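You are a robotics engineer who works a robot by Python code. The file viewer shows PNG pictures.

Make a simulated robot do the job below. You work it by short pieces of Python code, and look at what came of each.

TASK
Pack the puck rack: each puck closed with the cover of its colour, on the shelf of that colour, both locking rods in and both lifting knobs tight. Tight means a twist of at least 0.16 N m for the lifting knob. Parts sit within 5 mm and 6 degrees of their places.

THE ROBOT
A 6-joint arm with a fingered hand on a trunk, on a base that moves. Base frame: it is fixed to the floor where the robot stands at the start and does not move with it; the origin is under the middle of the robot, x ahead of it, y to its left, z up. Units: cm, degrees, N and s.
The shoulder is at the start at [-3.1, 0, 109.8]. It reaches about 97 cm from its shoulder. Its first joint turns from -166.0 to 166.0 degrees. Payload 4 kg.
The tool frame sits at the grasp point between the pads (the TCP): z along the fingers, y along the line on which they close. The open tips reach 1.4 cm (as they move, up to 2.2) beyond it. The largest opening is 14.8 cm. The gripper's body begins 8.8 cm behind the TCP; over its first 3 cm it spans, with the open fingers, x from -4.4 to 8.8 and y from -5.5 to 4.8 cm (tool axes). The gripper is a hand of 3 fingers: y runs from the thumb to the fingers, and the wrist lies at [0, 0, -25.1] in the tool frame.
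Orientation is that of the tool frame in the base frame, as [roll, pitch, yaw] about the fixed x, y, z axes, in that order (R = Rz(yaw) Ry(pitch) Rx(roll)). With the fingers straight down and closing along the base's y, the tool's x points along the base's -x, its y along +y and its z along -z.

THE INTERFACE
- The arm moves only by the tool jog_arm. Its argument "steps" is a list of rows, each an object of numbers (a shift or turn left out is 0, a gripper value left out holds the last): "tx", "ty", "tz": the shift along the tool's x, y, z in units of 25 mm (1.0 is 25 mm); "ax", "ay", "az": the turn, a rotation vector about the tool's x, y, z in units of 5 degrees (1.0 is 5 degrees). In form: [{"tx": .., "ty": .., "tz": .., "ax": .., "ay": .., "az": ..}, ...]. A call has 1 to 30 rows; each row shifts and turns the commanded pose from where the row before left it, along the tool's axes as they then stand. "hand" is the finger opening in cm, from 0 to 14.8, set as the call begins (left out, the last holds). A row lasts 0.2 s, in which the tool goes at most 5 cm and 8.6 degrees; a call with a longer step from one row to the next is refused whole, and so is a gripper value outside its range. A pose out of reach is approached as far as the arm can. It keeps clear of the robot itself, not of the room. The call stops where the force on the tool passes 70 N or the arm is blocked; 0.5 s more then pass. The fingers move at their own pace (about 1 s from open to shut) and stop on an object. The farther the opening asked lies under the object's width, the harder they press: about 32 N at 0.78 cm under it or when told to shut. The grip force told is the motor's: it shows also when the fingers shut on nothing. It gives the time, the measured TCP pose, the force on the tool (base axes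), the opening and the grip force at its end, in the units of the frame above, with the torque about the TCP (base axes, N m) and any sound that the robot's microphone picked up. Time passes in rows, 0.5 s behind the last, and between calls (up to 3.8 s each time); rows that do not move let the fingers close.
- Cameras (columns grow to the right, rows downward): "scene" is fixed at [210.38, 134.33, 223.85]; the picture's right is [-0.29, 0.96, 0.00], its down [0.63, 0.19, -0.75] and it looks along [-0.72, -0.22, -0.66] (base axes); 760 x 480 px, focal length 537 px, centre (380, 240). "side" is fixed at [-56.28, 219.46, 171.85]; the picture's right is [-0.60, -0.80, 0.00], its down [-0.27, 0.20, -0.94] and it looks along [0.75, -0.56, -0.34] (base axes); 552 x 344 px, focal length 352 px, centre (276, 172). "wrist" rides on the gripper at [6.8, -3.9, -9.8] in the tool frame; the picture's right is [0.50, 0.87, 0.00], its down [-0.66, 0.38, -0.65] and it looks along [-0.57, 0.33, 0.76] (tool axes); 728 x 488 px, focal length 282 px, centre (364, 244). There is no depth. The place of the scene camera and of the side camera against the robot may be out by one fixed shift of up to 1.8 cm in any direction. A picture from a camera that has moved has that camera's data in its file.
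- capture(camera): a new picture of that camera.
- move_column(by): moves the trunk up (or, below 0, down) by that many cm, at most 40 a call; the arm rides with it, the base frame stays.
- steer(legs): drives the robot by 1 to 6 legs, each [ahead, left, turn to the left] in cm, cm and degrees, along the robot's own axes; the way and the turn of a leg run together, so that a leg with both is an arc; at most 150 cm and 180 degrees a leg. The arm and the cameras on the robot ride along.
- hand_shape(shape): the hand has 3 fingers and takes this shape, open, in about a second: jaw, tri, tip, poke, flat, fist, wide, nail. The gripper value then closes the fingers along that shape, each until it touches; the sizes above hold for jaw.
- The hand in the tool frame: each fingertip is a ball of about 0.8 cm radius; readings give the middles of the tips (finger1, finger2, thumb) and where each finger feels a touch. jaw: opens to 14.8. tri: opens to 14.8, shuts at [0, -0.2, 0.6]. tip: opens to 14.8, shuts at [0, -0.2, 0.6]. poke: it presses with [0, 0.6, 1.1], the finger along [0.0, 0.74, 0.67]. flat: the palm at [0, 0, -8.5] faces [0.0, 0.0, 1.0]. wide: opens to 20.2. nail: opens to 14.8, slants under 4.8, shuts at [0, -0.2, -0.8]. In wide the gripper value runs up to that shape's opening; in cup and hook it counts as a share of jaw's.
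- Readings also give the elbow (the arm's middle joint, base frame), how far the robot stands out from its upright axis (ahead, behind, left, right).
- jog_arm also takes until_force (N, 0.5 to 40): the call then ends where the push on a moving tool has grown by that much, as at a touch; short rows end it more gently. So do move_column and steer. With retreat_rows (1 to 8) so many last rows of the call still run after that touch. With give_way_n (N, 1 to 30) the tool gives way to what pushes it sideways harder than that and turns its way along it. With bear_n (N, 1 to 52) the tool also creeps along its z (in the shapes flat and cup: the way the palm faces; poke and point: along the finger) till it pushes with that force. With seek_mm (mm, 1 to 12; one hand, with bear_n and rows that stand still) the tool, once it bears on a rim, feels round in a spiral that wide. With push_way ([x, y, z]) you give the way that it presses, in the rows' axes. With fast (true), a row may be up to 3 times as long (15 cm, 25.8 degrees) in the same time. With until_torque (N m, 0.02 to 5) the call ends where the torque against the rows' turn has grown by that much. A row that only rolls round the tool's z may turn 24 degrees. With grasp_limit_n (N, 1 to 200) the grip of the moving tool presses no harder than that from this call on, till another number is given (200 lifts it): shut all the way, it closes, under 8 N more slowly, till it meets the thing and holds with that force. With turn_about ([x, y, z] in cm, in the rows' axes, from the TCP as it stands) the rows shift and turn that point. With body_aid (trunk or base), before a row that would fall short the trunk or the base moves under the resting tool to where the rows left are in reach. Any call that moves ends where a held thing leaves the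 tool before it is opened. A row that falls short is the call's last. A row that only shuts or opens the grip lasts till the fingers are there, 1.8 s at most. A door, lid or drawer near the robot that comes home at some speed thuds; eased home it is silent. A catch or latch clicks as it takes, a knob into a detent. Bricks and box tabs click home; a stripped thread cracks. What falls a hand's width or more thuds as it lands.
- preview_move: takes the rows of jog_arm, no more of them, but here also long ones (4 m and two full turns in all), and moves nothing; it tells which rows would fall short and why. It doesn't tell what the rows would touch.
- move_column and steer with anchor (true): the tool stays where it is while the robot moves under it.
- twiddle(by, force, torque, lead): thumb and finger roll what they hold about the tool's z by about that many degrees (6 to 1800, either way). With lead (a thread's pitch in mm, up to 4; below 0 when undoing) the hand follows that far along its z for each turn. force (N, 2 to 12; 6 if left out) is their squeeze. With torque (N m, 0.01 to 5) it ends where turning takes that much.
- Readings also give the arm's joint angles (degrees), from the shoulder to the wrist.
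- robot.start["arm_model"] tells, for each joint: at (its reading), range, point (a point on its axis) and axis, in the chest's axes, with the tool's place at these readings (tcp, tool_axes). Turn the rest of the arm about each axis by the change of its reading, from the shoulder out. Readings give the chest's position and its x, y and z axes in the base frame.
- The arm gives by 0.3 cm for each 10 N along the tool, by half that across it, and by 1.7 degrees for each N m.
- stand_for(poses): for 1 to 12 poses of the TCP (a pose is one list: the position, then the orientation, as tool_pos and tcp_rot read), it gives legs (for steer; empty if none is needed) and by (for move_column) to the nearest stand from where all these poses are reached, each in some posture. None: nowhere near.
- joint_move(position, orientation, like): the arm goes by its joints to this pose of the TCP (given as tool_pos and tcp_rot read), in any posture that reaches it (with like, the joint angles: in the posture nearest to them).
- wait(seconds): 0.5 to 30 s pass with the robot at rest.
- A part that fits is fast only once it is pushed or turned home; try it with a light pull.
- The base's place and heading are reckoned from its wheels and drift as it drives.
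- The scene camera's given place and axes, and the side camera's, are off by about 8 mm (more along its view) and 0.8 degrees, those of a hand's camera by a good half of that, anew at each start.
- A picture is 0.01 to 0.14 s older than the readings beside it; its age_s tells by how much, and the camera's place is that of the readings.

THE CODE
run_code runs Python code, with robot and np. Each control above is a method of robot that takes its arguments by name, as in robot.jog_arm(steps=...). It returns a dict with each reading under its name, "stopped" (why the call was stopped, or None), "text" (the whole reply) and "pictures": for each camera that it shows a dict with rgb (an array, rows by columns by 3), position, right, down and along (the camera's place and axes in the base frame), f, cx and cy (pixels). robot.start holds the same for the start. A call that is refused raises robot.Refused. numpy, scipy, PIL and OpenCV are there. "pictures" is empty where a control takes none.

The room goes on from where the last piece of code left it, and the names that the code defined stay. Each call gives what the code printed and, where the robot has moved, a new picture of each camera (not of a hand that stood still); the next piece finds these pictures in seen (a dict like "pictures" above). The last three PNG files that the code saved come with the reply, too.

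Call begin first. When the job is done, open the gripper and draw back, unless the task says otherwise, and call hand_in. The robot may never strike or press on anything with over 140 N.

Request:
begin()

```text
The code runs in /workdir/runs/start0.
t: 0.0
tool_pos: [31.13, -14.99, 115.42]
tcp_rot: [180.0, -0.1, -180.0]
wrist_force: [0.0, 0.5, -0.7]
torque: [0.01, 0.0, 0.0]
finger_gap: 14.78
grip_force: 0.0
shape: jaw
fingertips: [[7.11, 4.15, 0.56], [-7.05, 4.09, 0.65], [0.01, -8.21, 0.61]]
joint angles: [27.3, -8.9, 0.0, 108.5, 4.2, 72.5, -118.3]
elbow: [1.45, 0.78, 147.12]
trunk travel left (down, up): [-25.0, 6.7]
robot x, y, heading: [0.2, -0.03, 0.1]
stands out: [39.4, 29.3, 35.2, 26.0]
chest position: [-6.07, 0.02, 110.21]
chest axes: [[0.988, 0.0, -0.1542], [0.0, 1.0, 0.0], [0.1542, 0.0, 0.988]]
at 0 s; pictures: scene, wrist, side
```

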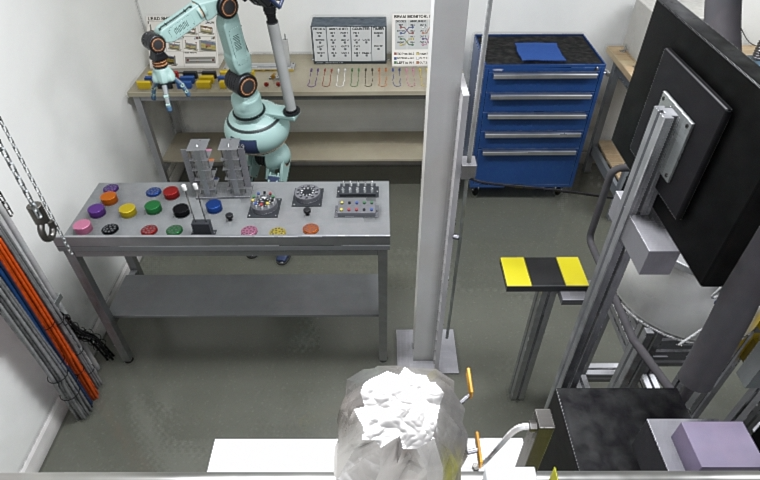

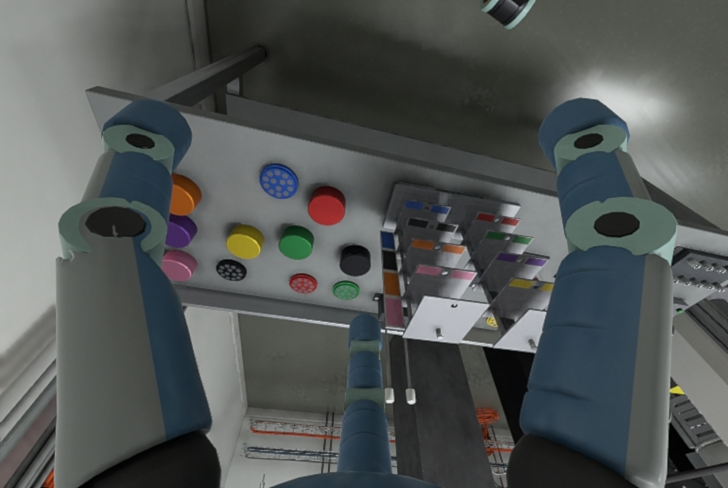

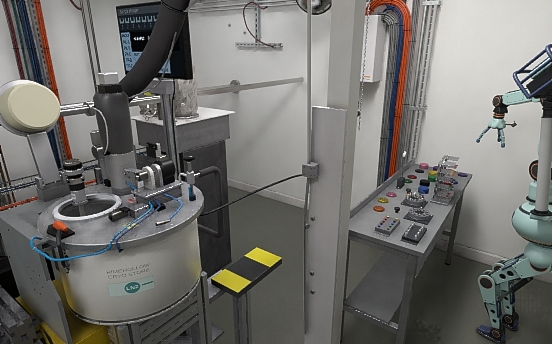

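```python
from PIL import Image
import cv2, json
print({k:v for k,v in robot.start.items() if k not in ('pictures','text')})
P=robot.start['pictures']
for k,v in P.items():
    print(k,{a:b for a,b in v.items() if a!='rgb'})
def crop(p,x0,y0,x1,y1,s,name):
    im=Image.fromarray(p['rgb'] if isinstance(p,dict) else p).crop((x0,y0,x1,y1))
    im=im.resize((int((x1-x0)*s),int((y1-y0)*s)),Image.BICUBIC)
    im.save(name)
crop(P['scene'],60,125,400,255,4,'a.png')
crop(P['wrist'],150,130,570,420,3,'b.png')
crop(P['side'],350,130,490,270,6,'c.png')
```

```text
{'stopped': None, 't': 0.0, 'tool_pos': [31.13, -14.99, 115.42], 'tcp_rot': [180.0, -0.1, -180.0], 'wrist_force': [0.0, 0.5, -0.7], 'torque': [0.01, 0.0, 0.0], 'finger_gap': 14.78, 'grip_force': 0.0, 'shape': 'jaw', 'fingertips': [[7.11, 4.15, 0.56], [-7.05, 4.09, 0.65], [0.01, -8.21, 0.61]], 'joint angles': [27.3, -8.9, 0.0, 108.5, 4.2, 72.5, -118.3], 'elbow': [1.45, 0.78, 147.12], 'trunk travel left (down, up)': [-25.0, 6.7], 'robot x, y, heading': [0.2, -0.03, 0.1], 'stands out': [39.4, 29.3, 35.2, 26.0], 'chest position': [-6.07, 0.02, 110.21], 'chest axes': [[0.988, 0.0, -0.1542], [0.0, 1.0, 0.0], [0.1542, 0.0, 0.988]], 'arm_model': {'at': [27.29, -8.85, 0.0, 108.48, 4.24, 72.52, -118.28], 'range': [[-164.0, 164.0], [-84.0, 118.0], [0.0, 0.0], [2.0, 147.0], [-164.0, 164.0], [-115.0, 115.0], [-172.0, 172.0]], 'point': [[3.0, 0.0, -16.75], [3.0, 0.0, 0.0], [1.46, 0.79, 11.1], [1.22, 0.92, 37.58], [11.47, -4.37, 39.48], [32.06, -15.0, 35.55], [33.14, -15.0, 28.63]], 'axis': [[0.0, 0.0, -1.0], [0.4585, 0.8887, 0.0], [0.0, 0.0, 0.0], [0.4585, 0.8887, 0.0], [0.8762, -0.4521, -0.1672], [0.4683, 0.8806, 0.0729], [0.1542, -0.0002, -0.988]], 'slides': [False, False, False, False, False, False, False], 'tcp': [35.93, -15.0, 10.78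], 'tool_axes': [[-0.988, 0.0002, -0.1542], [0.0003, 1.0, -0.0001], [0.1542, -0.0002, -0.988]]}}
scene {'position': array([210.38, 134.33, 223.85]), 'right': array([-0.2868,  0.958 ,  0.    ]), 'down': array([ 0.632 ,  0.1892, -0.7515]), 'along': array([-0.72  , -0.2155, -0.6597]), 'f': 536.6, 'cx': 380.0, 'cy': 240.0, 'age_s': 0.032}
wrist {'position': array([ 24.41, -18.89, 125.25]), 'right': array([-5.002e-01,  8.659e-01,  5.000e-04]), 'down': array([0.655 , 0.378 , 0.6543]), 'along': array([ 0.5664,  0.3275, -0.7563]), 'f': 281.9, 'cx': 364.0, 'cy': 244.0, 'age_s': 0.055}
side {'position': array([-56.28, 219.46, 171.85]), 'right': array([-0.5999, -0.8001,  0.    ]), 'down': array([-0.2697,  0.2022, -0.9415]), 'along': array([ 0.7532, -0.5648, -0.3371]), 'f': 351.9, 'cx': 276.0, 'cy': 172.0, 'age_s': 0.041}
at 0 s; pictures: a.png, b.png, c.png
```

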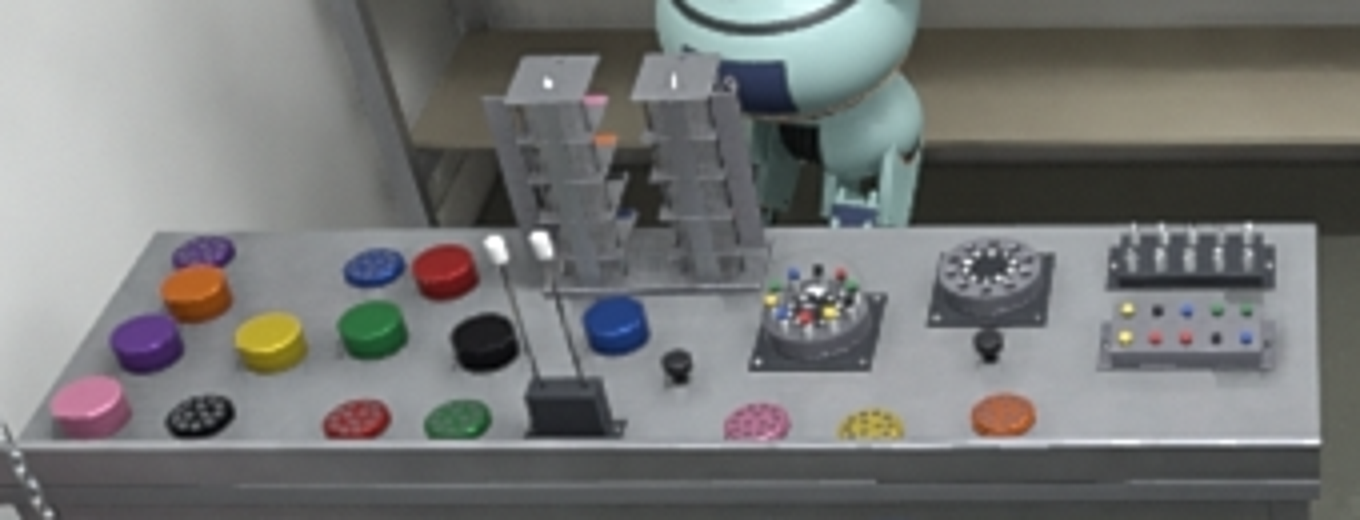

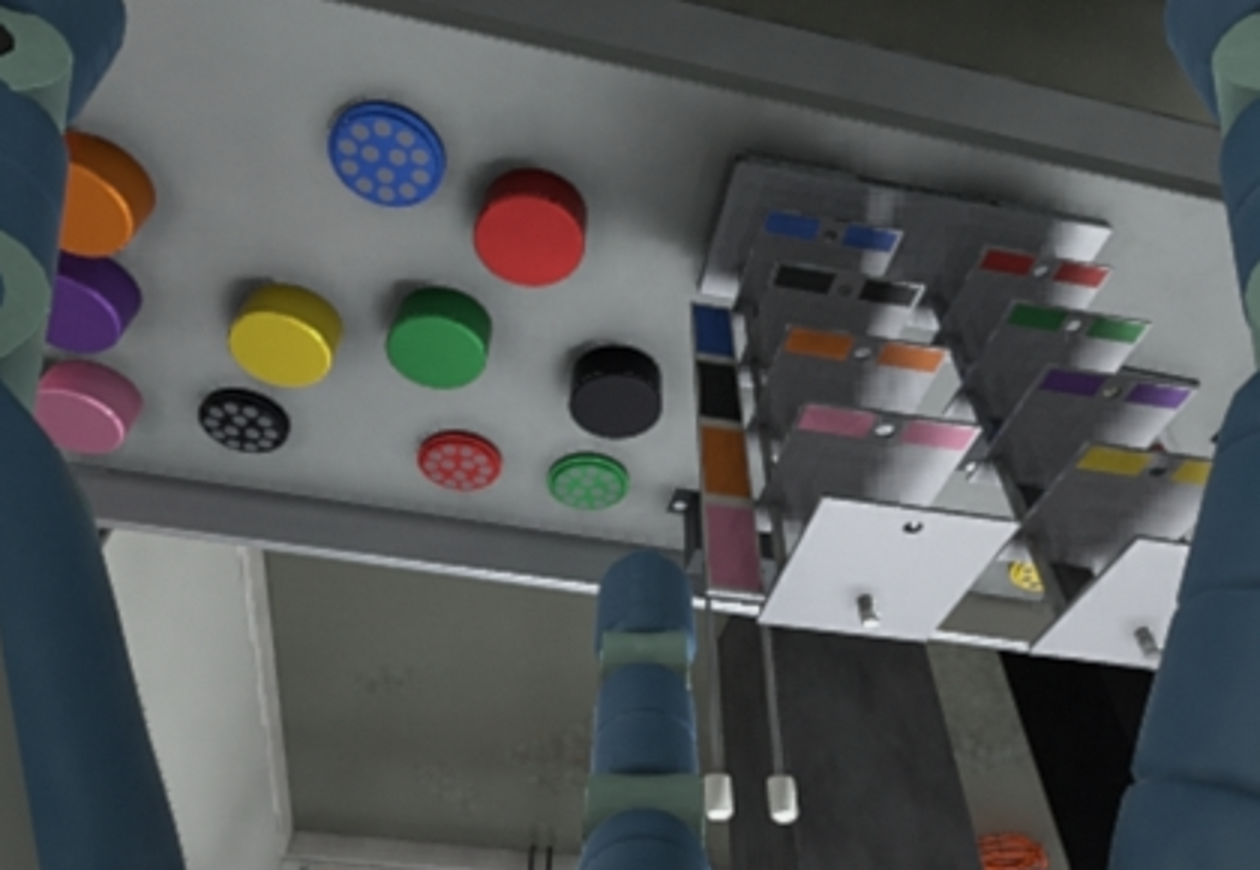

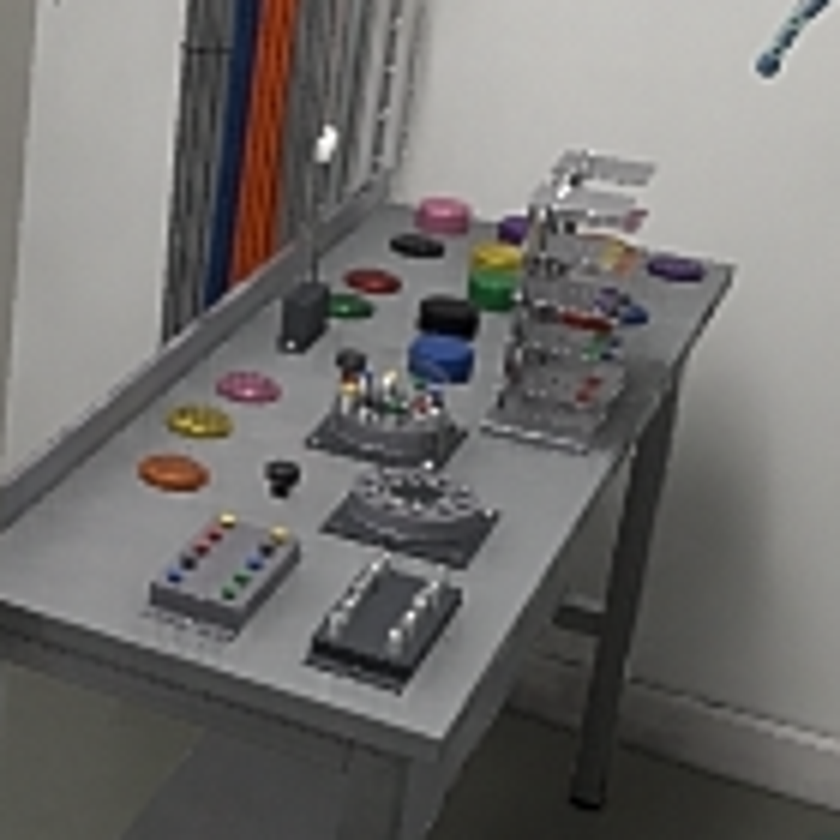

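```python
from scipy.spatial.transform import Rotation as Rot
np.set_printoptions(precision=2,suppress=True,linewidth=150)
def ray(p,u,v):
    d=np.array(p['along'])+np.array(p['right'])*(u-p['cx'])/p['f']+np.array(p['down'])*(v-p['cy'])/p['f']
    return np.array(p['position'],float),d/np.linalg.norm(d)
def onz(p,u,v,z):
    o,d=ray(p,u,v); return o+d*(z-o[2])/d[2]
def proj(p,X):
    X=np.asarray(X,float); d=X-np.array(p['position'])
    z=d@np.array(p['along'])
    return np.stack([p['cx']+p['f']*(d@np.array(p['right']))/z,p['cy']+p['f']*(d@np.array(p['down']))/z],-1)
def tri(obs):
    A=np.zeros((3,3));b=np.zeros(3)
    for p,u,v in obs:
        o,d=ray(p,u,v);M=np.eye(3)-np.outer(d,d);A+=M;b+=M@o
    X=np.linalg.solve(A,b)
    return X,[np.round(proj(p,X)-[u,v],1) for p,u,v in obs]
S,W,D=P['scene'],P['wrist'],P['side']
def sc(u,v): return (60+u/4,125+v/4)
def wr(u,v): return (150+u/3,130+v/3)
def sd(u,v): return (350+u/6,130+v/6)
print('bluepuck',tri([(S,*sc(374,266)),(W,*wr(386,156))]))
print('blackpuck',tri([(S,*sc(200,413)),(W,*wr(243,421)),(D,*sd(417,243))]))
print('redpuck',tri([(S,*sc(357,418)),(W,*wr(459,463)),(D,*sd(372,279))]))
print('redcover',tri([(S,*sc(444,263)),(W,*wr(529,240))]))
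print('stud1',tri([(S,*sc(547,80)),(W,*wr(870,620))]))
print('stud2',tri([(S,*sc(674,76)),(W,*wr(1150,650))]))
print('rod1',tri([(S,*sc(496,250)),(W,*wr(718,797))]))
print('rod2',tri([(S,*sc(541,245)),(W,*wr(783,797))]))
print('corner',tri([(S,*sc(157,233)),(W,86,90),(D,*sd(735,266))]))
print('corner2',tri([(S,*sc(1316,226)),(D,*sd(440,742))]))
```

```text
bluepuck (array([ 52.28, -19.53,  81.21]), [array([-0.6, -0.1]), array([ 1.6, -0.3])])
blackpuck (array([ 80.22, -21.27,  81.42]), [array([-1. ,  0.4]), array([0.8, 4.4]), array([1.2, 1. ])])
redpuck (array([76.35, -5.29, 81.39]), [array([-1.1,  0.6]), array([1.2, 3.6]), array([1.1, 0.9])])
redcover (array([ 51.98, -10.25,  83.3 ]), [array([-0.9, -0. ]), array([ 2.1, -0.4])])
stud1 (array([ 46.88,   5.48, 106.29]), [array([-0.9,  0.3]), array([ 3.3, -0. ])])
stud2 (array([ 42.73,  17.91, 106.29]), [array([-0.9,  0.8]), array([4.6, 0.9])])
rod1 (array([ 71.4 ,  14.14, 103.42]), [array([-0.7,  0.1]), array([ 1.3, -0.2])])
rod2 (array([ 69.43,  17.82, 103.39]), [array([-0.6,  0.1]), array([ 1.3, -0.1])])
corner (array([ 53.16, -47.87,  80.72]), [array([-0.6, -0.4]), array([2.8, 5.9]), array([1. , 0.6])])
corner2 (array([15.22, 80.36, 81.53]), [array([0.3, 0.5]), array([ 0.5, -0.4])])
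at 0 s; pictures: none, as the robot has not moved
```

```python
import pickle, time
cur=dict(robot.start)
LOG=[]
def Rof(r): return Rot.from_euler('xyz',r,degrees=True).as_matrix()
def eul(R): return Rot.from_matrix(R).as_euler('xyz',degrees=True)
def Rz(a): return Rot.from_euler('z',a,degrees=True).as_matrix()
def Ry(a): return Rot.from_euler('y',a,degrees=True).as_matrix()
def Rx(a): return Rot.from_euler('x',a,degrees=True).as_matrix()
def pose(): return np.array(cur['tool_pos'],float),Rof(cur['tcp_rot'])
def upd(r,show=True):
    global cur
    cur={**cur,**r}
    if show: brief(r)
    return r
def brief(r):
    print('t',r.get('t'),'pos',r.get('tool_pos'),'rot',r.get('tcp_rot'),'F',r.get('wrist_force'),'T',r.get('torque'),'gap',r.get('finger_gap'),'gf',r.get('grip_force'),'stop',r.get('stopped'))
def mkrows(p0,R0,p1,R1,step=4.0,deg=8.0,n=None):
    p0=np.array(p0,float);p1=np.array(p1,float)
    rv=Rot.from_matrix(R0.T@R1).as_rotvec()
    if n is None: n=max(1,int(np.ceil(max(np.linalg.norm(p1-p0)/step,np.degrees(np.linalg.norm(rv))/deg))))
    rows=[];R=R0.copy();dR=Rot.from_rotvec(rv/n).as_matrix()
    for i in range(n):
        t=R.T@((p1-p0)/n)/2.5;a=np.degrees(rv/n)/5
        rows.append(dict(tx=float(t[0]),ty=float(t[1]),tz=float(t[2]),ax=float(a[0]),ay=float(a[1]),az=float(a[2])))
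        R=R@dR
    return rows
def goto(p1,R1=None,step=4.0,deg=8.0,show=True,tail=0,**kw):
    p0,R0=pose()
    if R1 is None: R1=R0
    rows=mkrows(p0,R0,p1,R1,step,deg)+[dict(tx=0.0)]*tail
    while rows:
        r=robot.jog_arm(steps=rows[:30],**kw);rows=rows[30:]
        upd(r,False)
        if r['stopped']: break
    if show: brief(r)
    return r
def prev(p1,R1,p0=None,R0=None):
    pc,Rc=pose()
    rows=[]
    if p0 is not None:
        rows+=mkrows(pc,Rc,p0,R0,8,15);pc,Rc=p0,R0
    rows+=mkrows(pc,Rc,p1,R1,8,15)
    return robot.preview_move(steps=rows[:30])['text']
RD=Rof([180,0,180])
def down(yaw): return Rz(yaw)@RD
SH=[]
def snap(cam='wrist'):
    r=robot.capture(camera=cam)
    p=dict(r['pictures'][cam]);p['tp'],p['tR']=pose()
    if cam=='wrist': SH.append(p)
    return p
r=goto([55,-15,115],down(16.5))
print(r['text'])
p=snap()
```

```text
t 1.7 pos [54.91, -15.12, 115.2] rot [179.9, 0.1, -163.5] F [0.3, 0.0, -1.2] T [-0.02, 0.01, -0.01] gap 14.78 gf 0.0 stop None
t: 1.7
tool_pos: [54.91, -15.12, 115.2]
tcp_rot: [179.9, 0.1, -163.5]
wrist_force: [0.3, 0.0, -1.2]
torque: [-0.02, 0.01, -0.01]
finger_gap: 14.78
grip_force: 0.0
shape: jaw
fingertips: [[7.11, 4.15, 0.56], [-7.05, 4.09, 0.65], [0.01, -8.21, 0.61]]
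joint angles: [16.0, 27.8, 0.0, 56.0, 2.5, 87.7, -122.5]
elbow: [21.54, -5.73, 137.6]
joints allow a turn about the tool's z of: [290.0, -50.0]
trunk travel left (down, up): [-25.0, 6.7]
robot x, y, heading: [0.2, -0.03, 0.1]
stands out: [61.8, 29.3, 35.2, 26.0]
chest position: [-6.06, 0.03, 110.21]
chest axes: [[0.988, 0.0, -0.1542], [0.0, 1.0, -0.0001], [0.1542, 0.0, 0.988]]
at 2 s; pictures: scene, wrist, side
```

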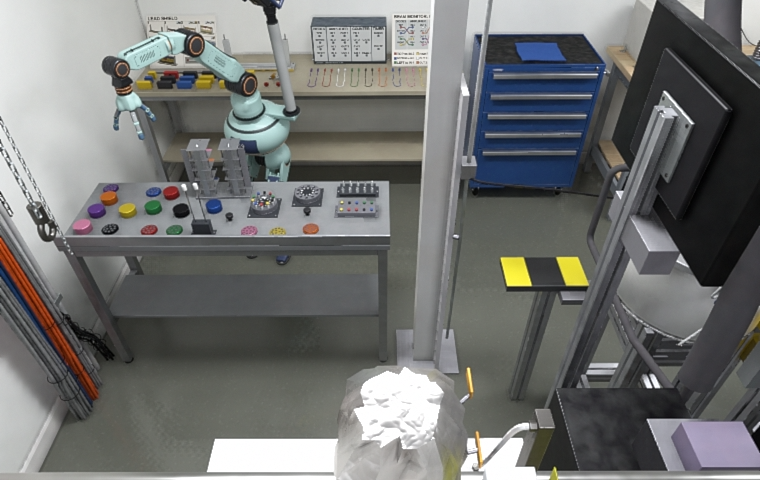

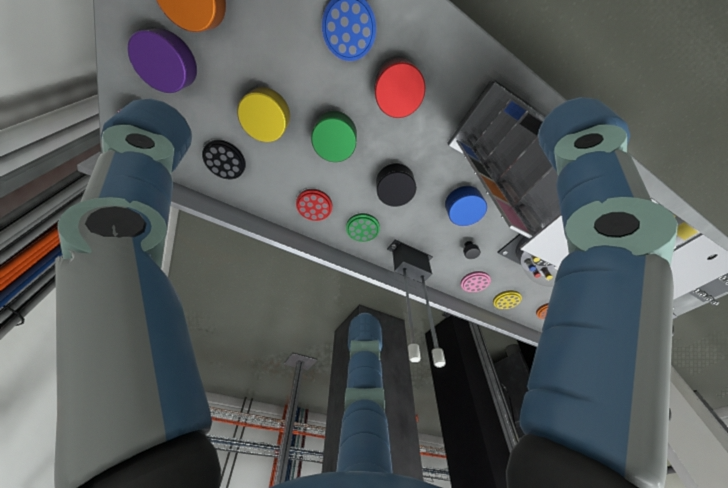

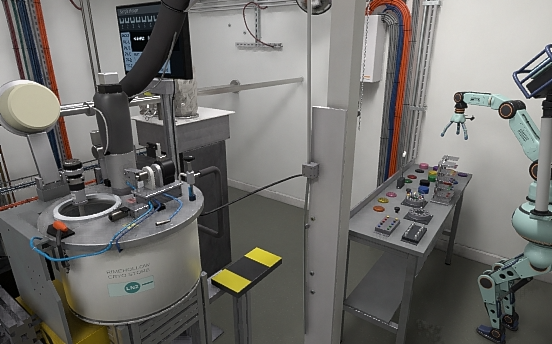

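```python
def hand(g,n=1,show=True,**kw):
    r=robot.jog_arm(steps=[dict(hand=float(g))]+[dict(tx=0.0)]*(n-1),**kw);upd(r,False)
    if show: print('gap',r['finger_gap'],'gf',r['grip_force'],'tips',r['fingertips'],'F',r['wrist_force'],{k:v for k,v in r.items() if 'touch' in k or 'sound' in k or 'feel' in k},r['stopped'])
    return r
ims=[]
for sh in ['jaw','tri','tip','nail','wide']:
    r=robot.hand_shape(shape=sh);upd(r,False)
    print(sh,r['fingertips'],r['finger_gap'])
    for g in [7,3,0.5]:
        r=hand(g)
        if g==7: ims.append(snap()['rgb'])
r=robot.hand_shape(shape='poke');upd(r,False);print(r['fingertips']);ims.append(snap()['rgb'])
Image.fromarray(np.vstack([np.hstack(ims[:2]),np.hstack(ims[2:4]),np.hstack(ims[4:6])])).save('a.png')
r=robot.hand_shape(shape='jaw');upd(r,False)
print(r['text'])
```

```text
jaw [[7.11, 4.15, 0.56], [-7.05, 4.09, 0.65], [0.01, -8.21, 0.61]] 14.78
Traceback (most recent call last):
  File "code4", line 11, in <module>
    r=hand(g)
  File "code4", line 3, in hand
    r=robot.jog_arm(steps=[dict(hand=float(g))]+[dict(tx=0.0)]*(n-1),**kw);upd(r,False)
Refused: a row must be an object with the names that the interface gives
at 3 s; pictures: scene, wrist, side
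```

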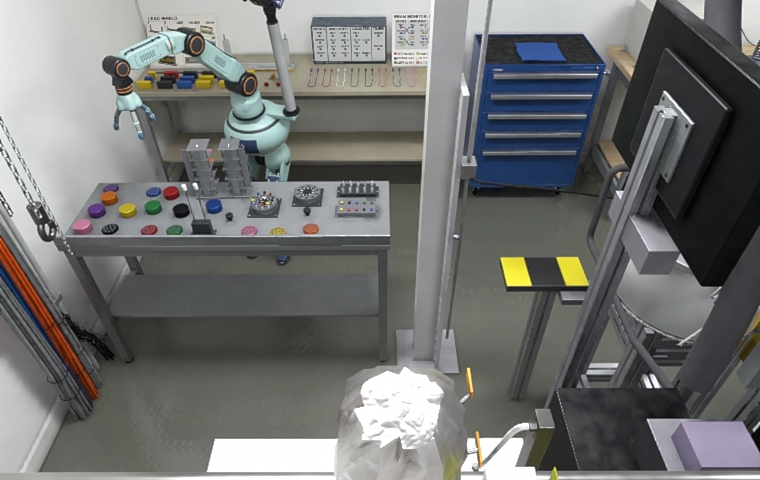

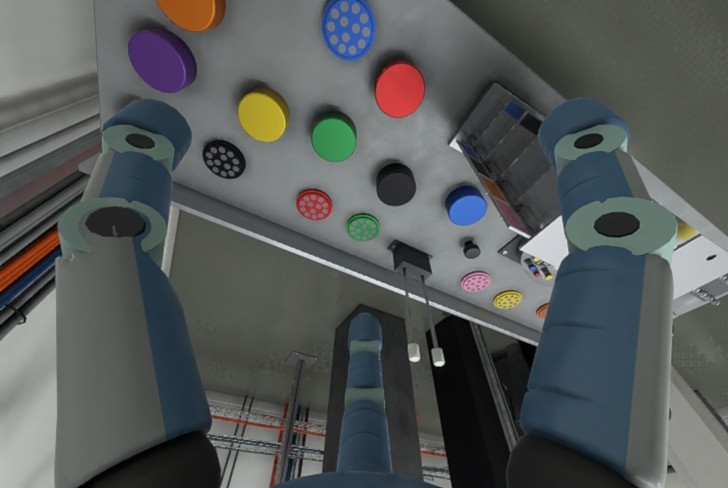

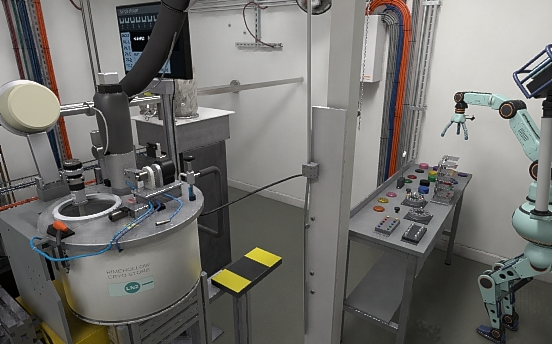

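```python
def hand(g,n=1,show=True,**kw):
    r=robot.jog_arm(steps=[dict(tx=0.0)]*n,hand=float(g),**kw);upd(r,False)
    if show: print('gap',r['finger_gap'],'gf',r['grip_force'],'tips',r['fingertips'],'F',r['wrist_force'],{k:v for k,v in r.items() if 'touch' in k or 'sound' in k or 'feel' in k},r['stopped'])
    return r
ims=[]
for sh in ['jaw','tri','tip','nail','wide']:
    r=robot.hand_shape(shape=sh);upd(r,False)
    print(sh,r['fingertips'],r['finger_gap'])
    for g in [7,3,0.5]:
        r=hand(g)
        if g==7: ims.append(snap()['rgb'])
r=robot.hand_shape(shape='poke');upd(r,False);print(r['fingertips']);ims.append(snap()['rgb'])
Image.fromarray(np.vstack([np.hstack(ims[:2]),np.hstack(ims[2:4]),np.hstack(ims[4:6])])).save('a.png')
r=robot.hand_shape(shape='jaw');upd(r,False)
print(r['text'])
```

```text
jaw [[7.11, 4.15, 0.56], [-7.05, 4.09, 0.65], [0.01, -8.21, 0.61]] 14.78
gap 6.73 gf 0.1 tips [[3.58, 2.08, 0.63], [-3.7, 2.1, 0.58], [-0.05, -4.21, 0.6]] F [1.0, -0.1, 0.0] {} None
gap 2.94 gf 0.1 tips [[1.84, 0.96, 0.45], [-1.79, 0.99, 0.5], [-0.02, -2.19, 0.59]] F [0.4, -0.7, -0.2] {} None
gap 0.58 gf 0.0 tips [[0.6, 0.26, 0.43], [-0.62, 0.32, 0.38], [-0.06, -0.76, 0.56]] F [-0.4, -0.6, 0.2] {} None
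tri [[7.02, 4.03, 0.74], [-7.0, 4.03, 0.77], [-0.02, -8.2, 0.58]] 14.27
gap 6.78 gf 0.1 tips [[3.67, 2.12, 0.56], [-3.62, 2.08, 0.6], [0.04, -4.17, 0.55]] F [0.1, 0.1, 0.3] {} None
gap 2.68 gf 0.0 tips [[1.37, 0.78, 0.33], [-1.38, 0.8, 0.41], [0.06, -1.93, 0.45]] F [-0.5, 0.0, 0.2] {} None
gap 0.72 gf 12.2 tips [[0.63, 0.28, 0.34], [-0.69, 0.41, 0.39], [0.06, -1.04, 0.55]] F [0.5, -0.7, -0.1] {} None
tip [[6.63, 3.87, 0.84], [-6.74, 3.81, 0.84], [0.01, -7.8, 0.69]] 13.72
gap 6.89 gf 0.2 tips [[3.76, 2.2, 0.57], [-3.7, 2.11, 0.59], [-0.02, -4.22, 0.63]] F [-0.3, 0.0, -0.5] {} None
gap 2.66 gf 0.0 tips [[0.99, 0.58, 0.11], [-1.02, 0.56, 0.07], [0.03, -1.36, 0.22]] F [-0.2, -0.2, 0.4] {} None
gap 0.73 gf 6.2 tips [[0.61, 0.35, 0.23], [-0.58, 0.28, 0.27], [0.02, -0.66, 0.41]] F [-0.3, 0.5, 0.0] {} None
nail [[6.77, 3.89, 0.7], [-6.65, 3.96, 0.75], [-0.05, -7.8, 0.62]] 13.61
gap 7.07 gf 0.1 tips [[3.48, 2.0, 0.51], [-3.49, 2.09, 0.48], [0.08, -4.38, 0.5]] F [-0.3, -0.6, -0.5] {} None
gap 2.69 gf 0.1 tips [[1.58, 0.91, -0.92], [-1.54, 0.94, -0.99], [0.0, -2.24, -1.0]] F [0.2, -0.2, -0.4] {} None
gap 0.52 gf 0.0 tips [[0.68, 0.39, -0.95], [-0.69, 0.37, -1.0], [-0.05, -0.88, -1.05]] F [-0.4, -0.3, -0.2] {} None
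wide [[9.39, 5.43, -1.06], [-9.28, 5.38, -1.0], [0.03, -10.68, -1.14]] 20.17
gap 7.0 gf 0.0 tips [[3.58, 2.08, 0.55], [-3.66, 2.09, 0.54], [-0.03, -4.34, 0.57]] F [-0.6, -0.5, -0.3] {} None
gap 3.04 gf 0.2 tips [[1.8, 1.01, 0.49], [-1.85, 1.04, 0.55], [-0.08, -2.25, 0.48]] F [0.2, -0.5, 0.0] {} None
gap 0.58 gf 0.1 tips [[0.71, 0.27, 0.37], [-0.71, 0.33, 0.44], [-0.06, -0.96, 0.51]] F [0.3, 0.3, 1.0] {} None
[[1.44, 0.81, -3.03], [-1.5, 0.85, -3.07], [-0.06, 0.5, 0.43]]
t: 36.1
tool_pos: [54.89, -15.03, 115.04]
tcp_rot: [-180.0, 0.3, -163.5]
wrist_force: [0.3, 0.2, 0.0]
torque: [-0.02, -0.04, 0.0]
finger_gap: 14.7
grip_force: 0.1
shape: jaw
fingertips: [[6.81, 3.9, 0.73], [-6.83, 3.93, 0.73], [0.02, -8.08, 0.76]]
joint angles: [16.0, 27.5, 0.0, 56.5, 2.6, 87.3, -122.4]
elbow: [21.25, -5.67, 137.79]
trunk travel left (down, up): [-25.0, 6.7]
robot x, y, heading: [0.2, -0.03, 0.1]
stands out: [61.5, 29.3, 35.2, 26.0]
chest position: [-6.07, 0.02, 110.21]
chest axes: [[0.988, 0.0, -0.1542], [0.0, 1.0, 0.0], [0.1542, 0.0, 0.988]]
at 36 s; pictures: scene, wrist, side, a.png
```

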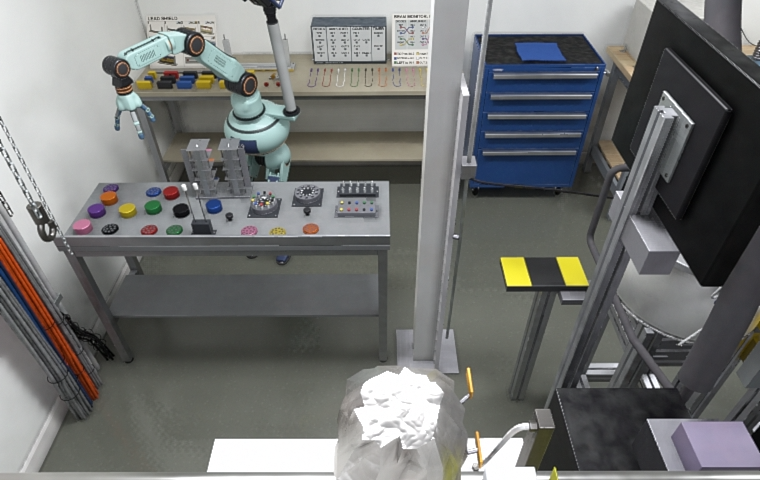

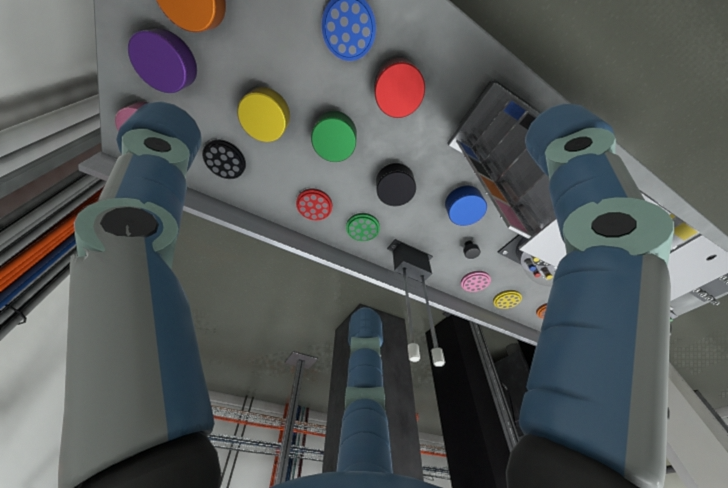

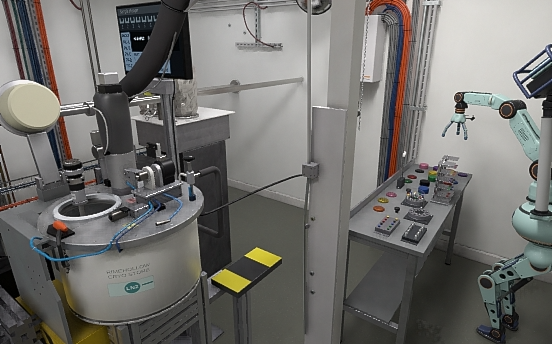

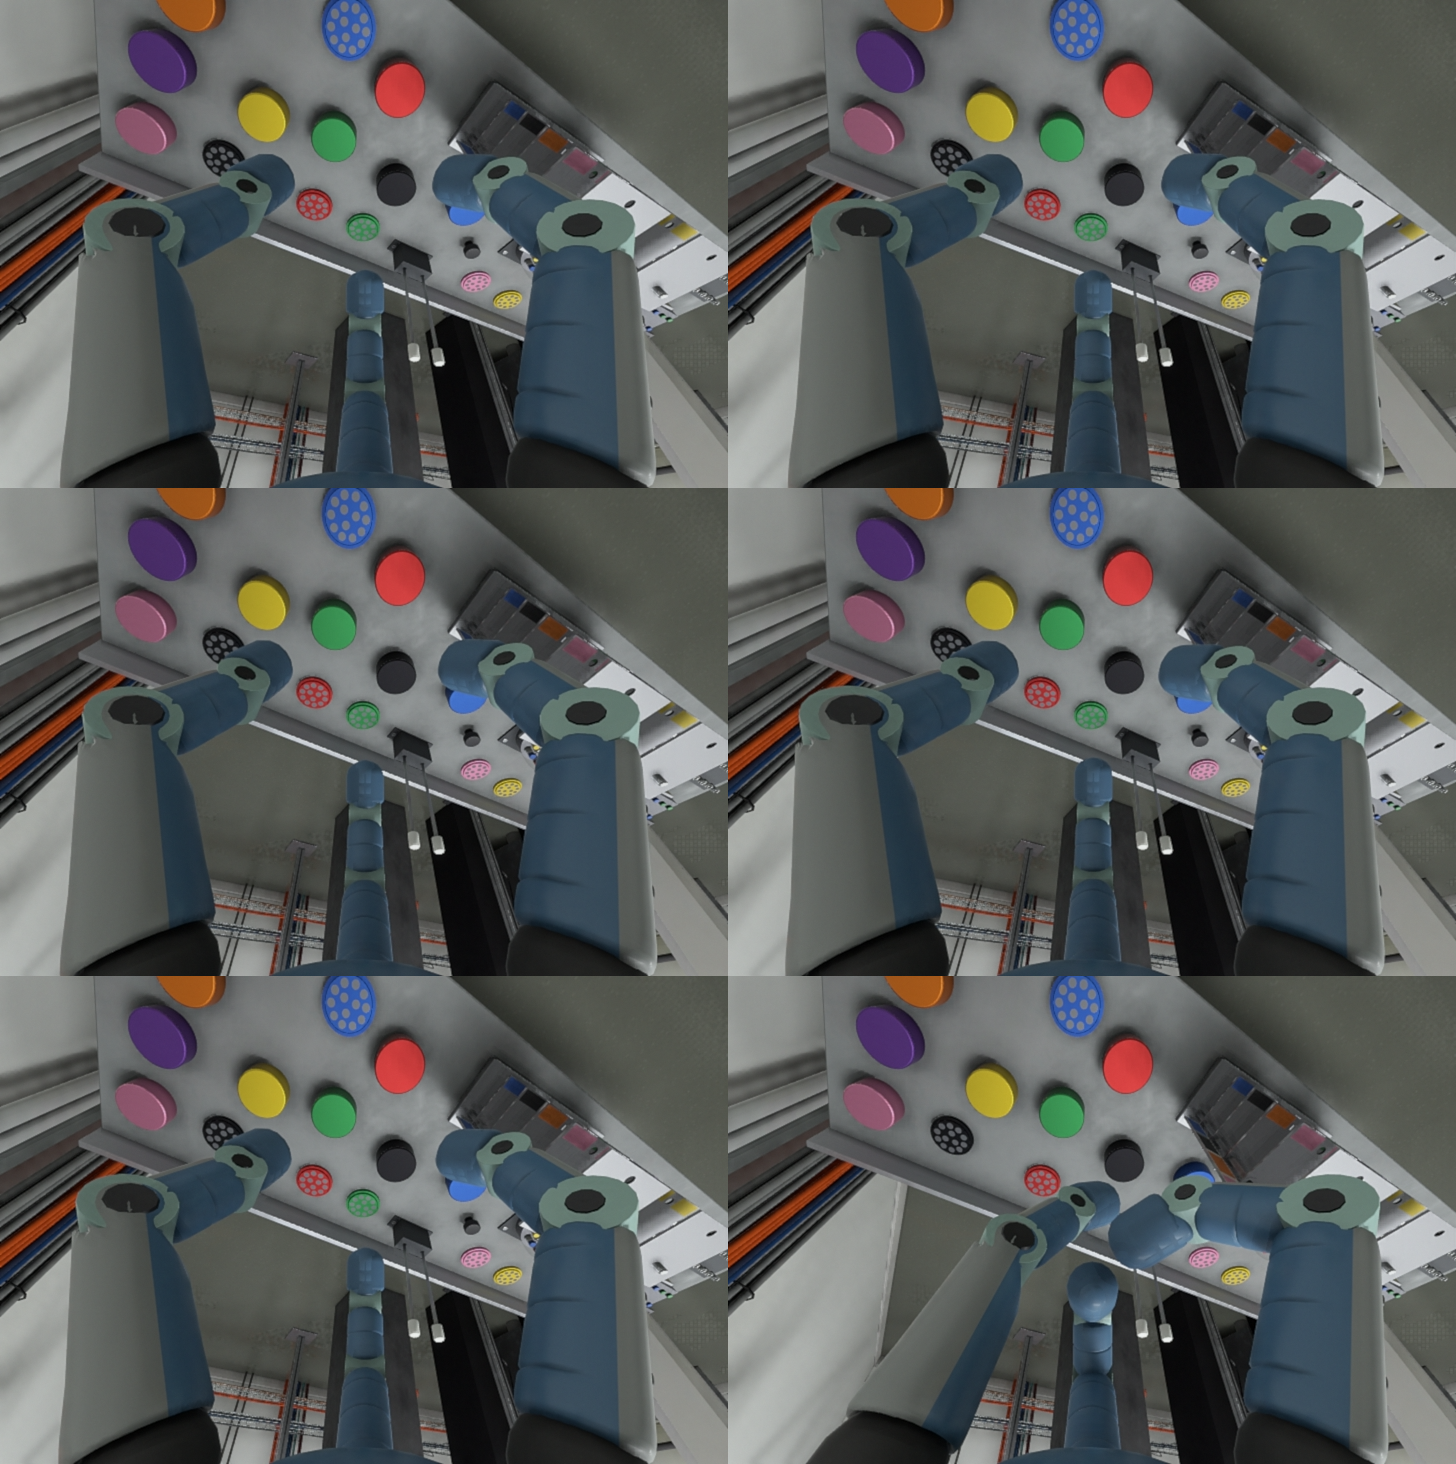

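```python
TY=16.5
def TB(u,v,z): return Rz(TY)@np.array([u,v,z],float)
def BT(p): return (Rz(-TY)@np.asarray(p,float).T).T
def tilt(pitch,spin=-30,yaw=None):
    # tool z tilted forward (along +u turned by yaw) by pitch from straight down; spin about the tool axis
    y=TY if yaw is None else yaw
    return Rz(y)@Ry(-pitch)@down(spin)
print(prev(TB(28,-2,112),tilt(0)))
r=goto(TB(28,-8,116),tilt(0),hand=14.8)
p1=snap()
print(prev(TB(28,-2,98),tilt(25)))
print(prev(TB(30,-2,92),tilt(35)))
```

```text
every row is in reach
fingertips at the last pose, as now bent (base frame): [[21.8, 11.4, 111.3], [35.0, 8.3, 111.3], [25.6, -1.7, 111.3]]
t 38.4 pos [28.91, 0.31, 115.84] rot [-179.9, -0.1, 166.4] F [0.5, -0.1, 0.2] T [0.02, 0.02, 0.03] gap 14.81 gf 0.0 stop None
would fall short: row 3 (row 3: joint 3 at its end (1 is at the shoulder); short by 3.9 cm and 5.0 degrees; the last pose is in reach with the trunk moved by -10.0 cm; with body_aid the robot looks for a place from which the rows are in reach)
fingertips at the last pose, as now bent (base frame): [[22.4, 11.9, 95.9], [35.1, 8.2, 101.1], [26.4, -1.8, 95.9]]
would fall short: row 3, 4 (row 3: joint 3 at its end (1 is at the shoulder); short by 3.1 cm and 5.0 degrees; the last pose is in reach with the trunk moved by -20.0 cm; with body_aid the robot looks for a place from which the rows are in reach)
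fingertips at the last pose, as now bent (base frame): [[24.7, 12.5, 89.4], [36.4, 8.6, 96.4], [28.8, -1.1, 89.4]]
at 38 s; pictures: scene, wrist, side
```

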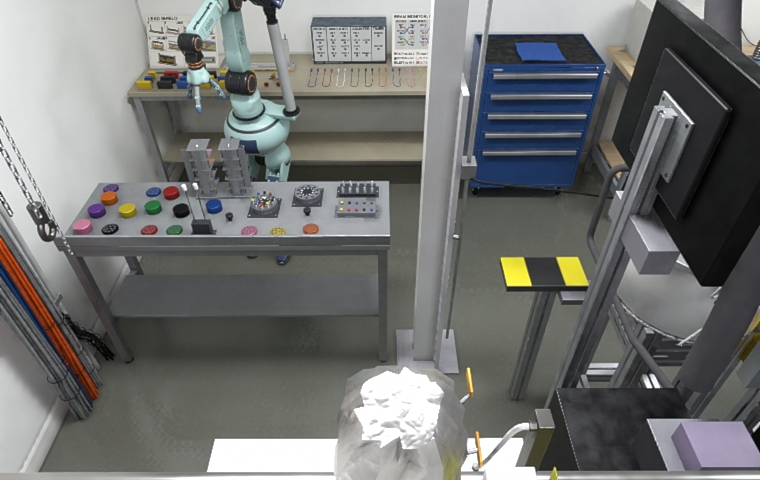

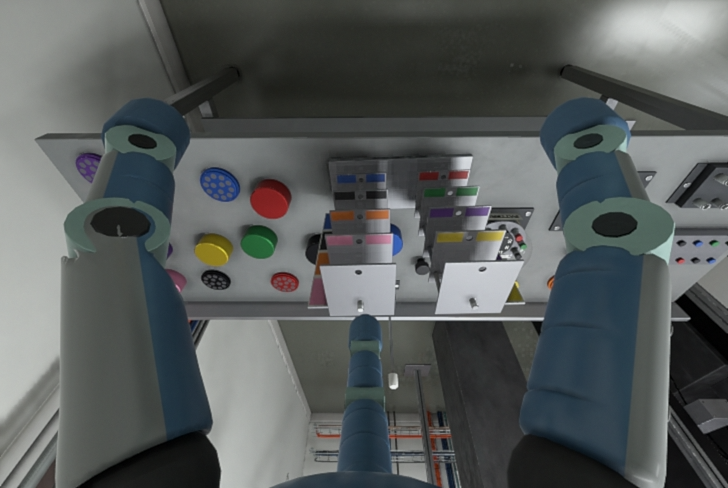

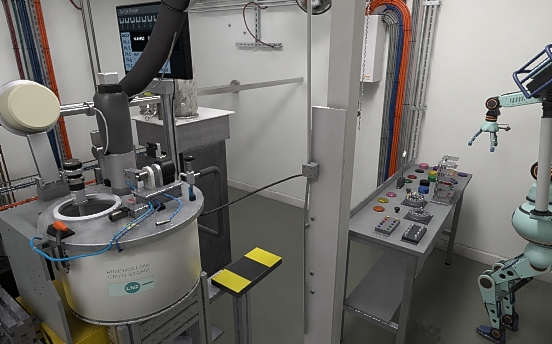

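```python
def big(p,name='a.png',box=(150,0,580,400),s=3,flip=True):
    x0,y0,x1,y1=box
    im=Image.fromarray(p['rgb']).crop(box).resize((int((x1-x0)*s),int((y1-y0)*s)),Image.BICUBIC)
    if flip: im=im.rotate(180)
    im.save(name)
print(prev(TB(28,-8,100),tilt(0)))
print(prev(TB(28,-8,88),tilt(0)))
r=goto(TB(28,-8,100),tilt(0))
p2=snap();big(p2,'a.png',(180,60,550,488),3)
r=goto(TB(28,-8,88),tilt(0))
p3=snap();big(p3,'b.png',(180,60,550,488),3)
print(r['text'])
```

```text
every row is in reach
fingertips at the last pose, as now bent (base frame): [[23.5, 5.9, 99.6], [37.3, 2.6, 99.6], [27.5, -7.7, 99.6]]
every row is in reach
fingertips at the last pose, as now bent (base frame): [[23.5, 5.9, 87.6], [37.3, 2.6, 87.6], [27.5, -7.7, 87.6]]
t 39.6 pos [29.25, 0.03, 100.53] rot [-180.0, -0.2, 166.5] F [0.2, -0.1, 0.5] T [-0.03, -0.01, 0.0] gap 14.81 gf 0.0 stop None
t 40.9 pos [29.37, 0.45, 87.85] rot [-180.0, -0.1, 166.5] F [-0.2, 0.2, 0.5] T [-0.01, -0.01, -0.01] gap 14.81 gf 0.0 stop None
t: 40.9
tool_pos: [29.37, 0.45, 87.85]
tcp_rot: [-180.0, -0.1, 166.5]
wrist_force: [-0.2, 0.2, 0.5]
torque: [-0.01, -0.01, -0.01]
finger_gap: 14.81
grip_force: 0.0
shape: jaw
fingertips: [[7.11, 4.1, 0.62], [-7.11, 4.07, 0.65], [0.01, -8.14, 0.68]]
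joint angles: [-0.9, 11.2, 0.0, 138.5, -0.3, 21.5, -75.3]
elbow: [13.51, -0.02, 143.78]
joints allow a turn about the tool's z of: [250.0, -100.0]
trunk travel left (down, up): [-25.0, 6.7]
robot x, y, heading: [0.2, -0.03, 0.1]
stands out: [38.5, 29.3, 35.2, 26.0]
chest position: [-6.08, 0.02, 110.21]
chest axes: [[0.9881, 0.0, -0.154], [0.0, 1.0, 0.0], [0.154, 0.0, 0.9881]]
at 41 s; pictures: scene, wrist, side, a.png, b.png
```

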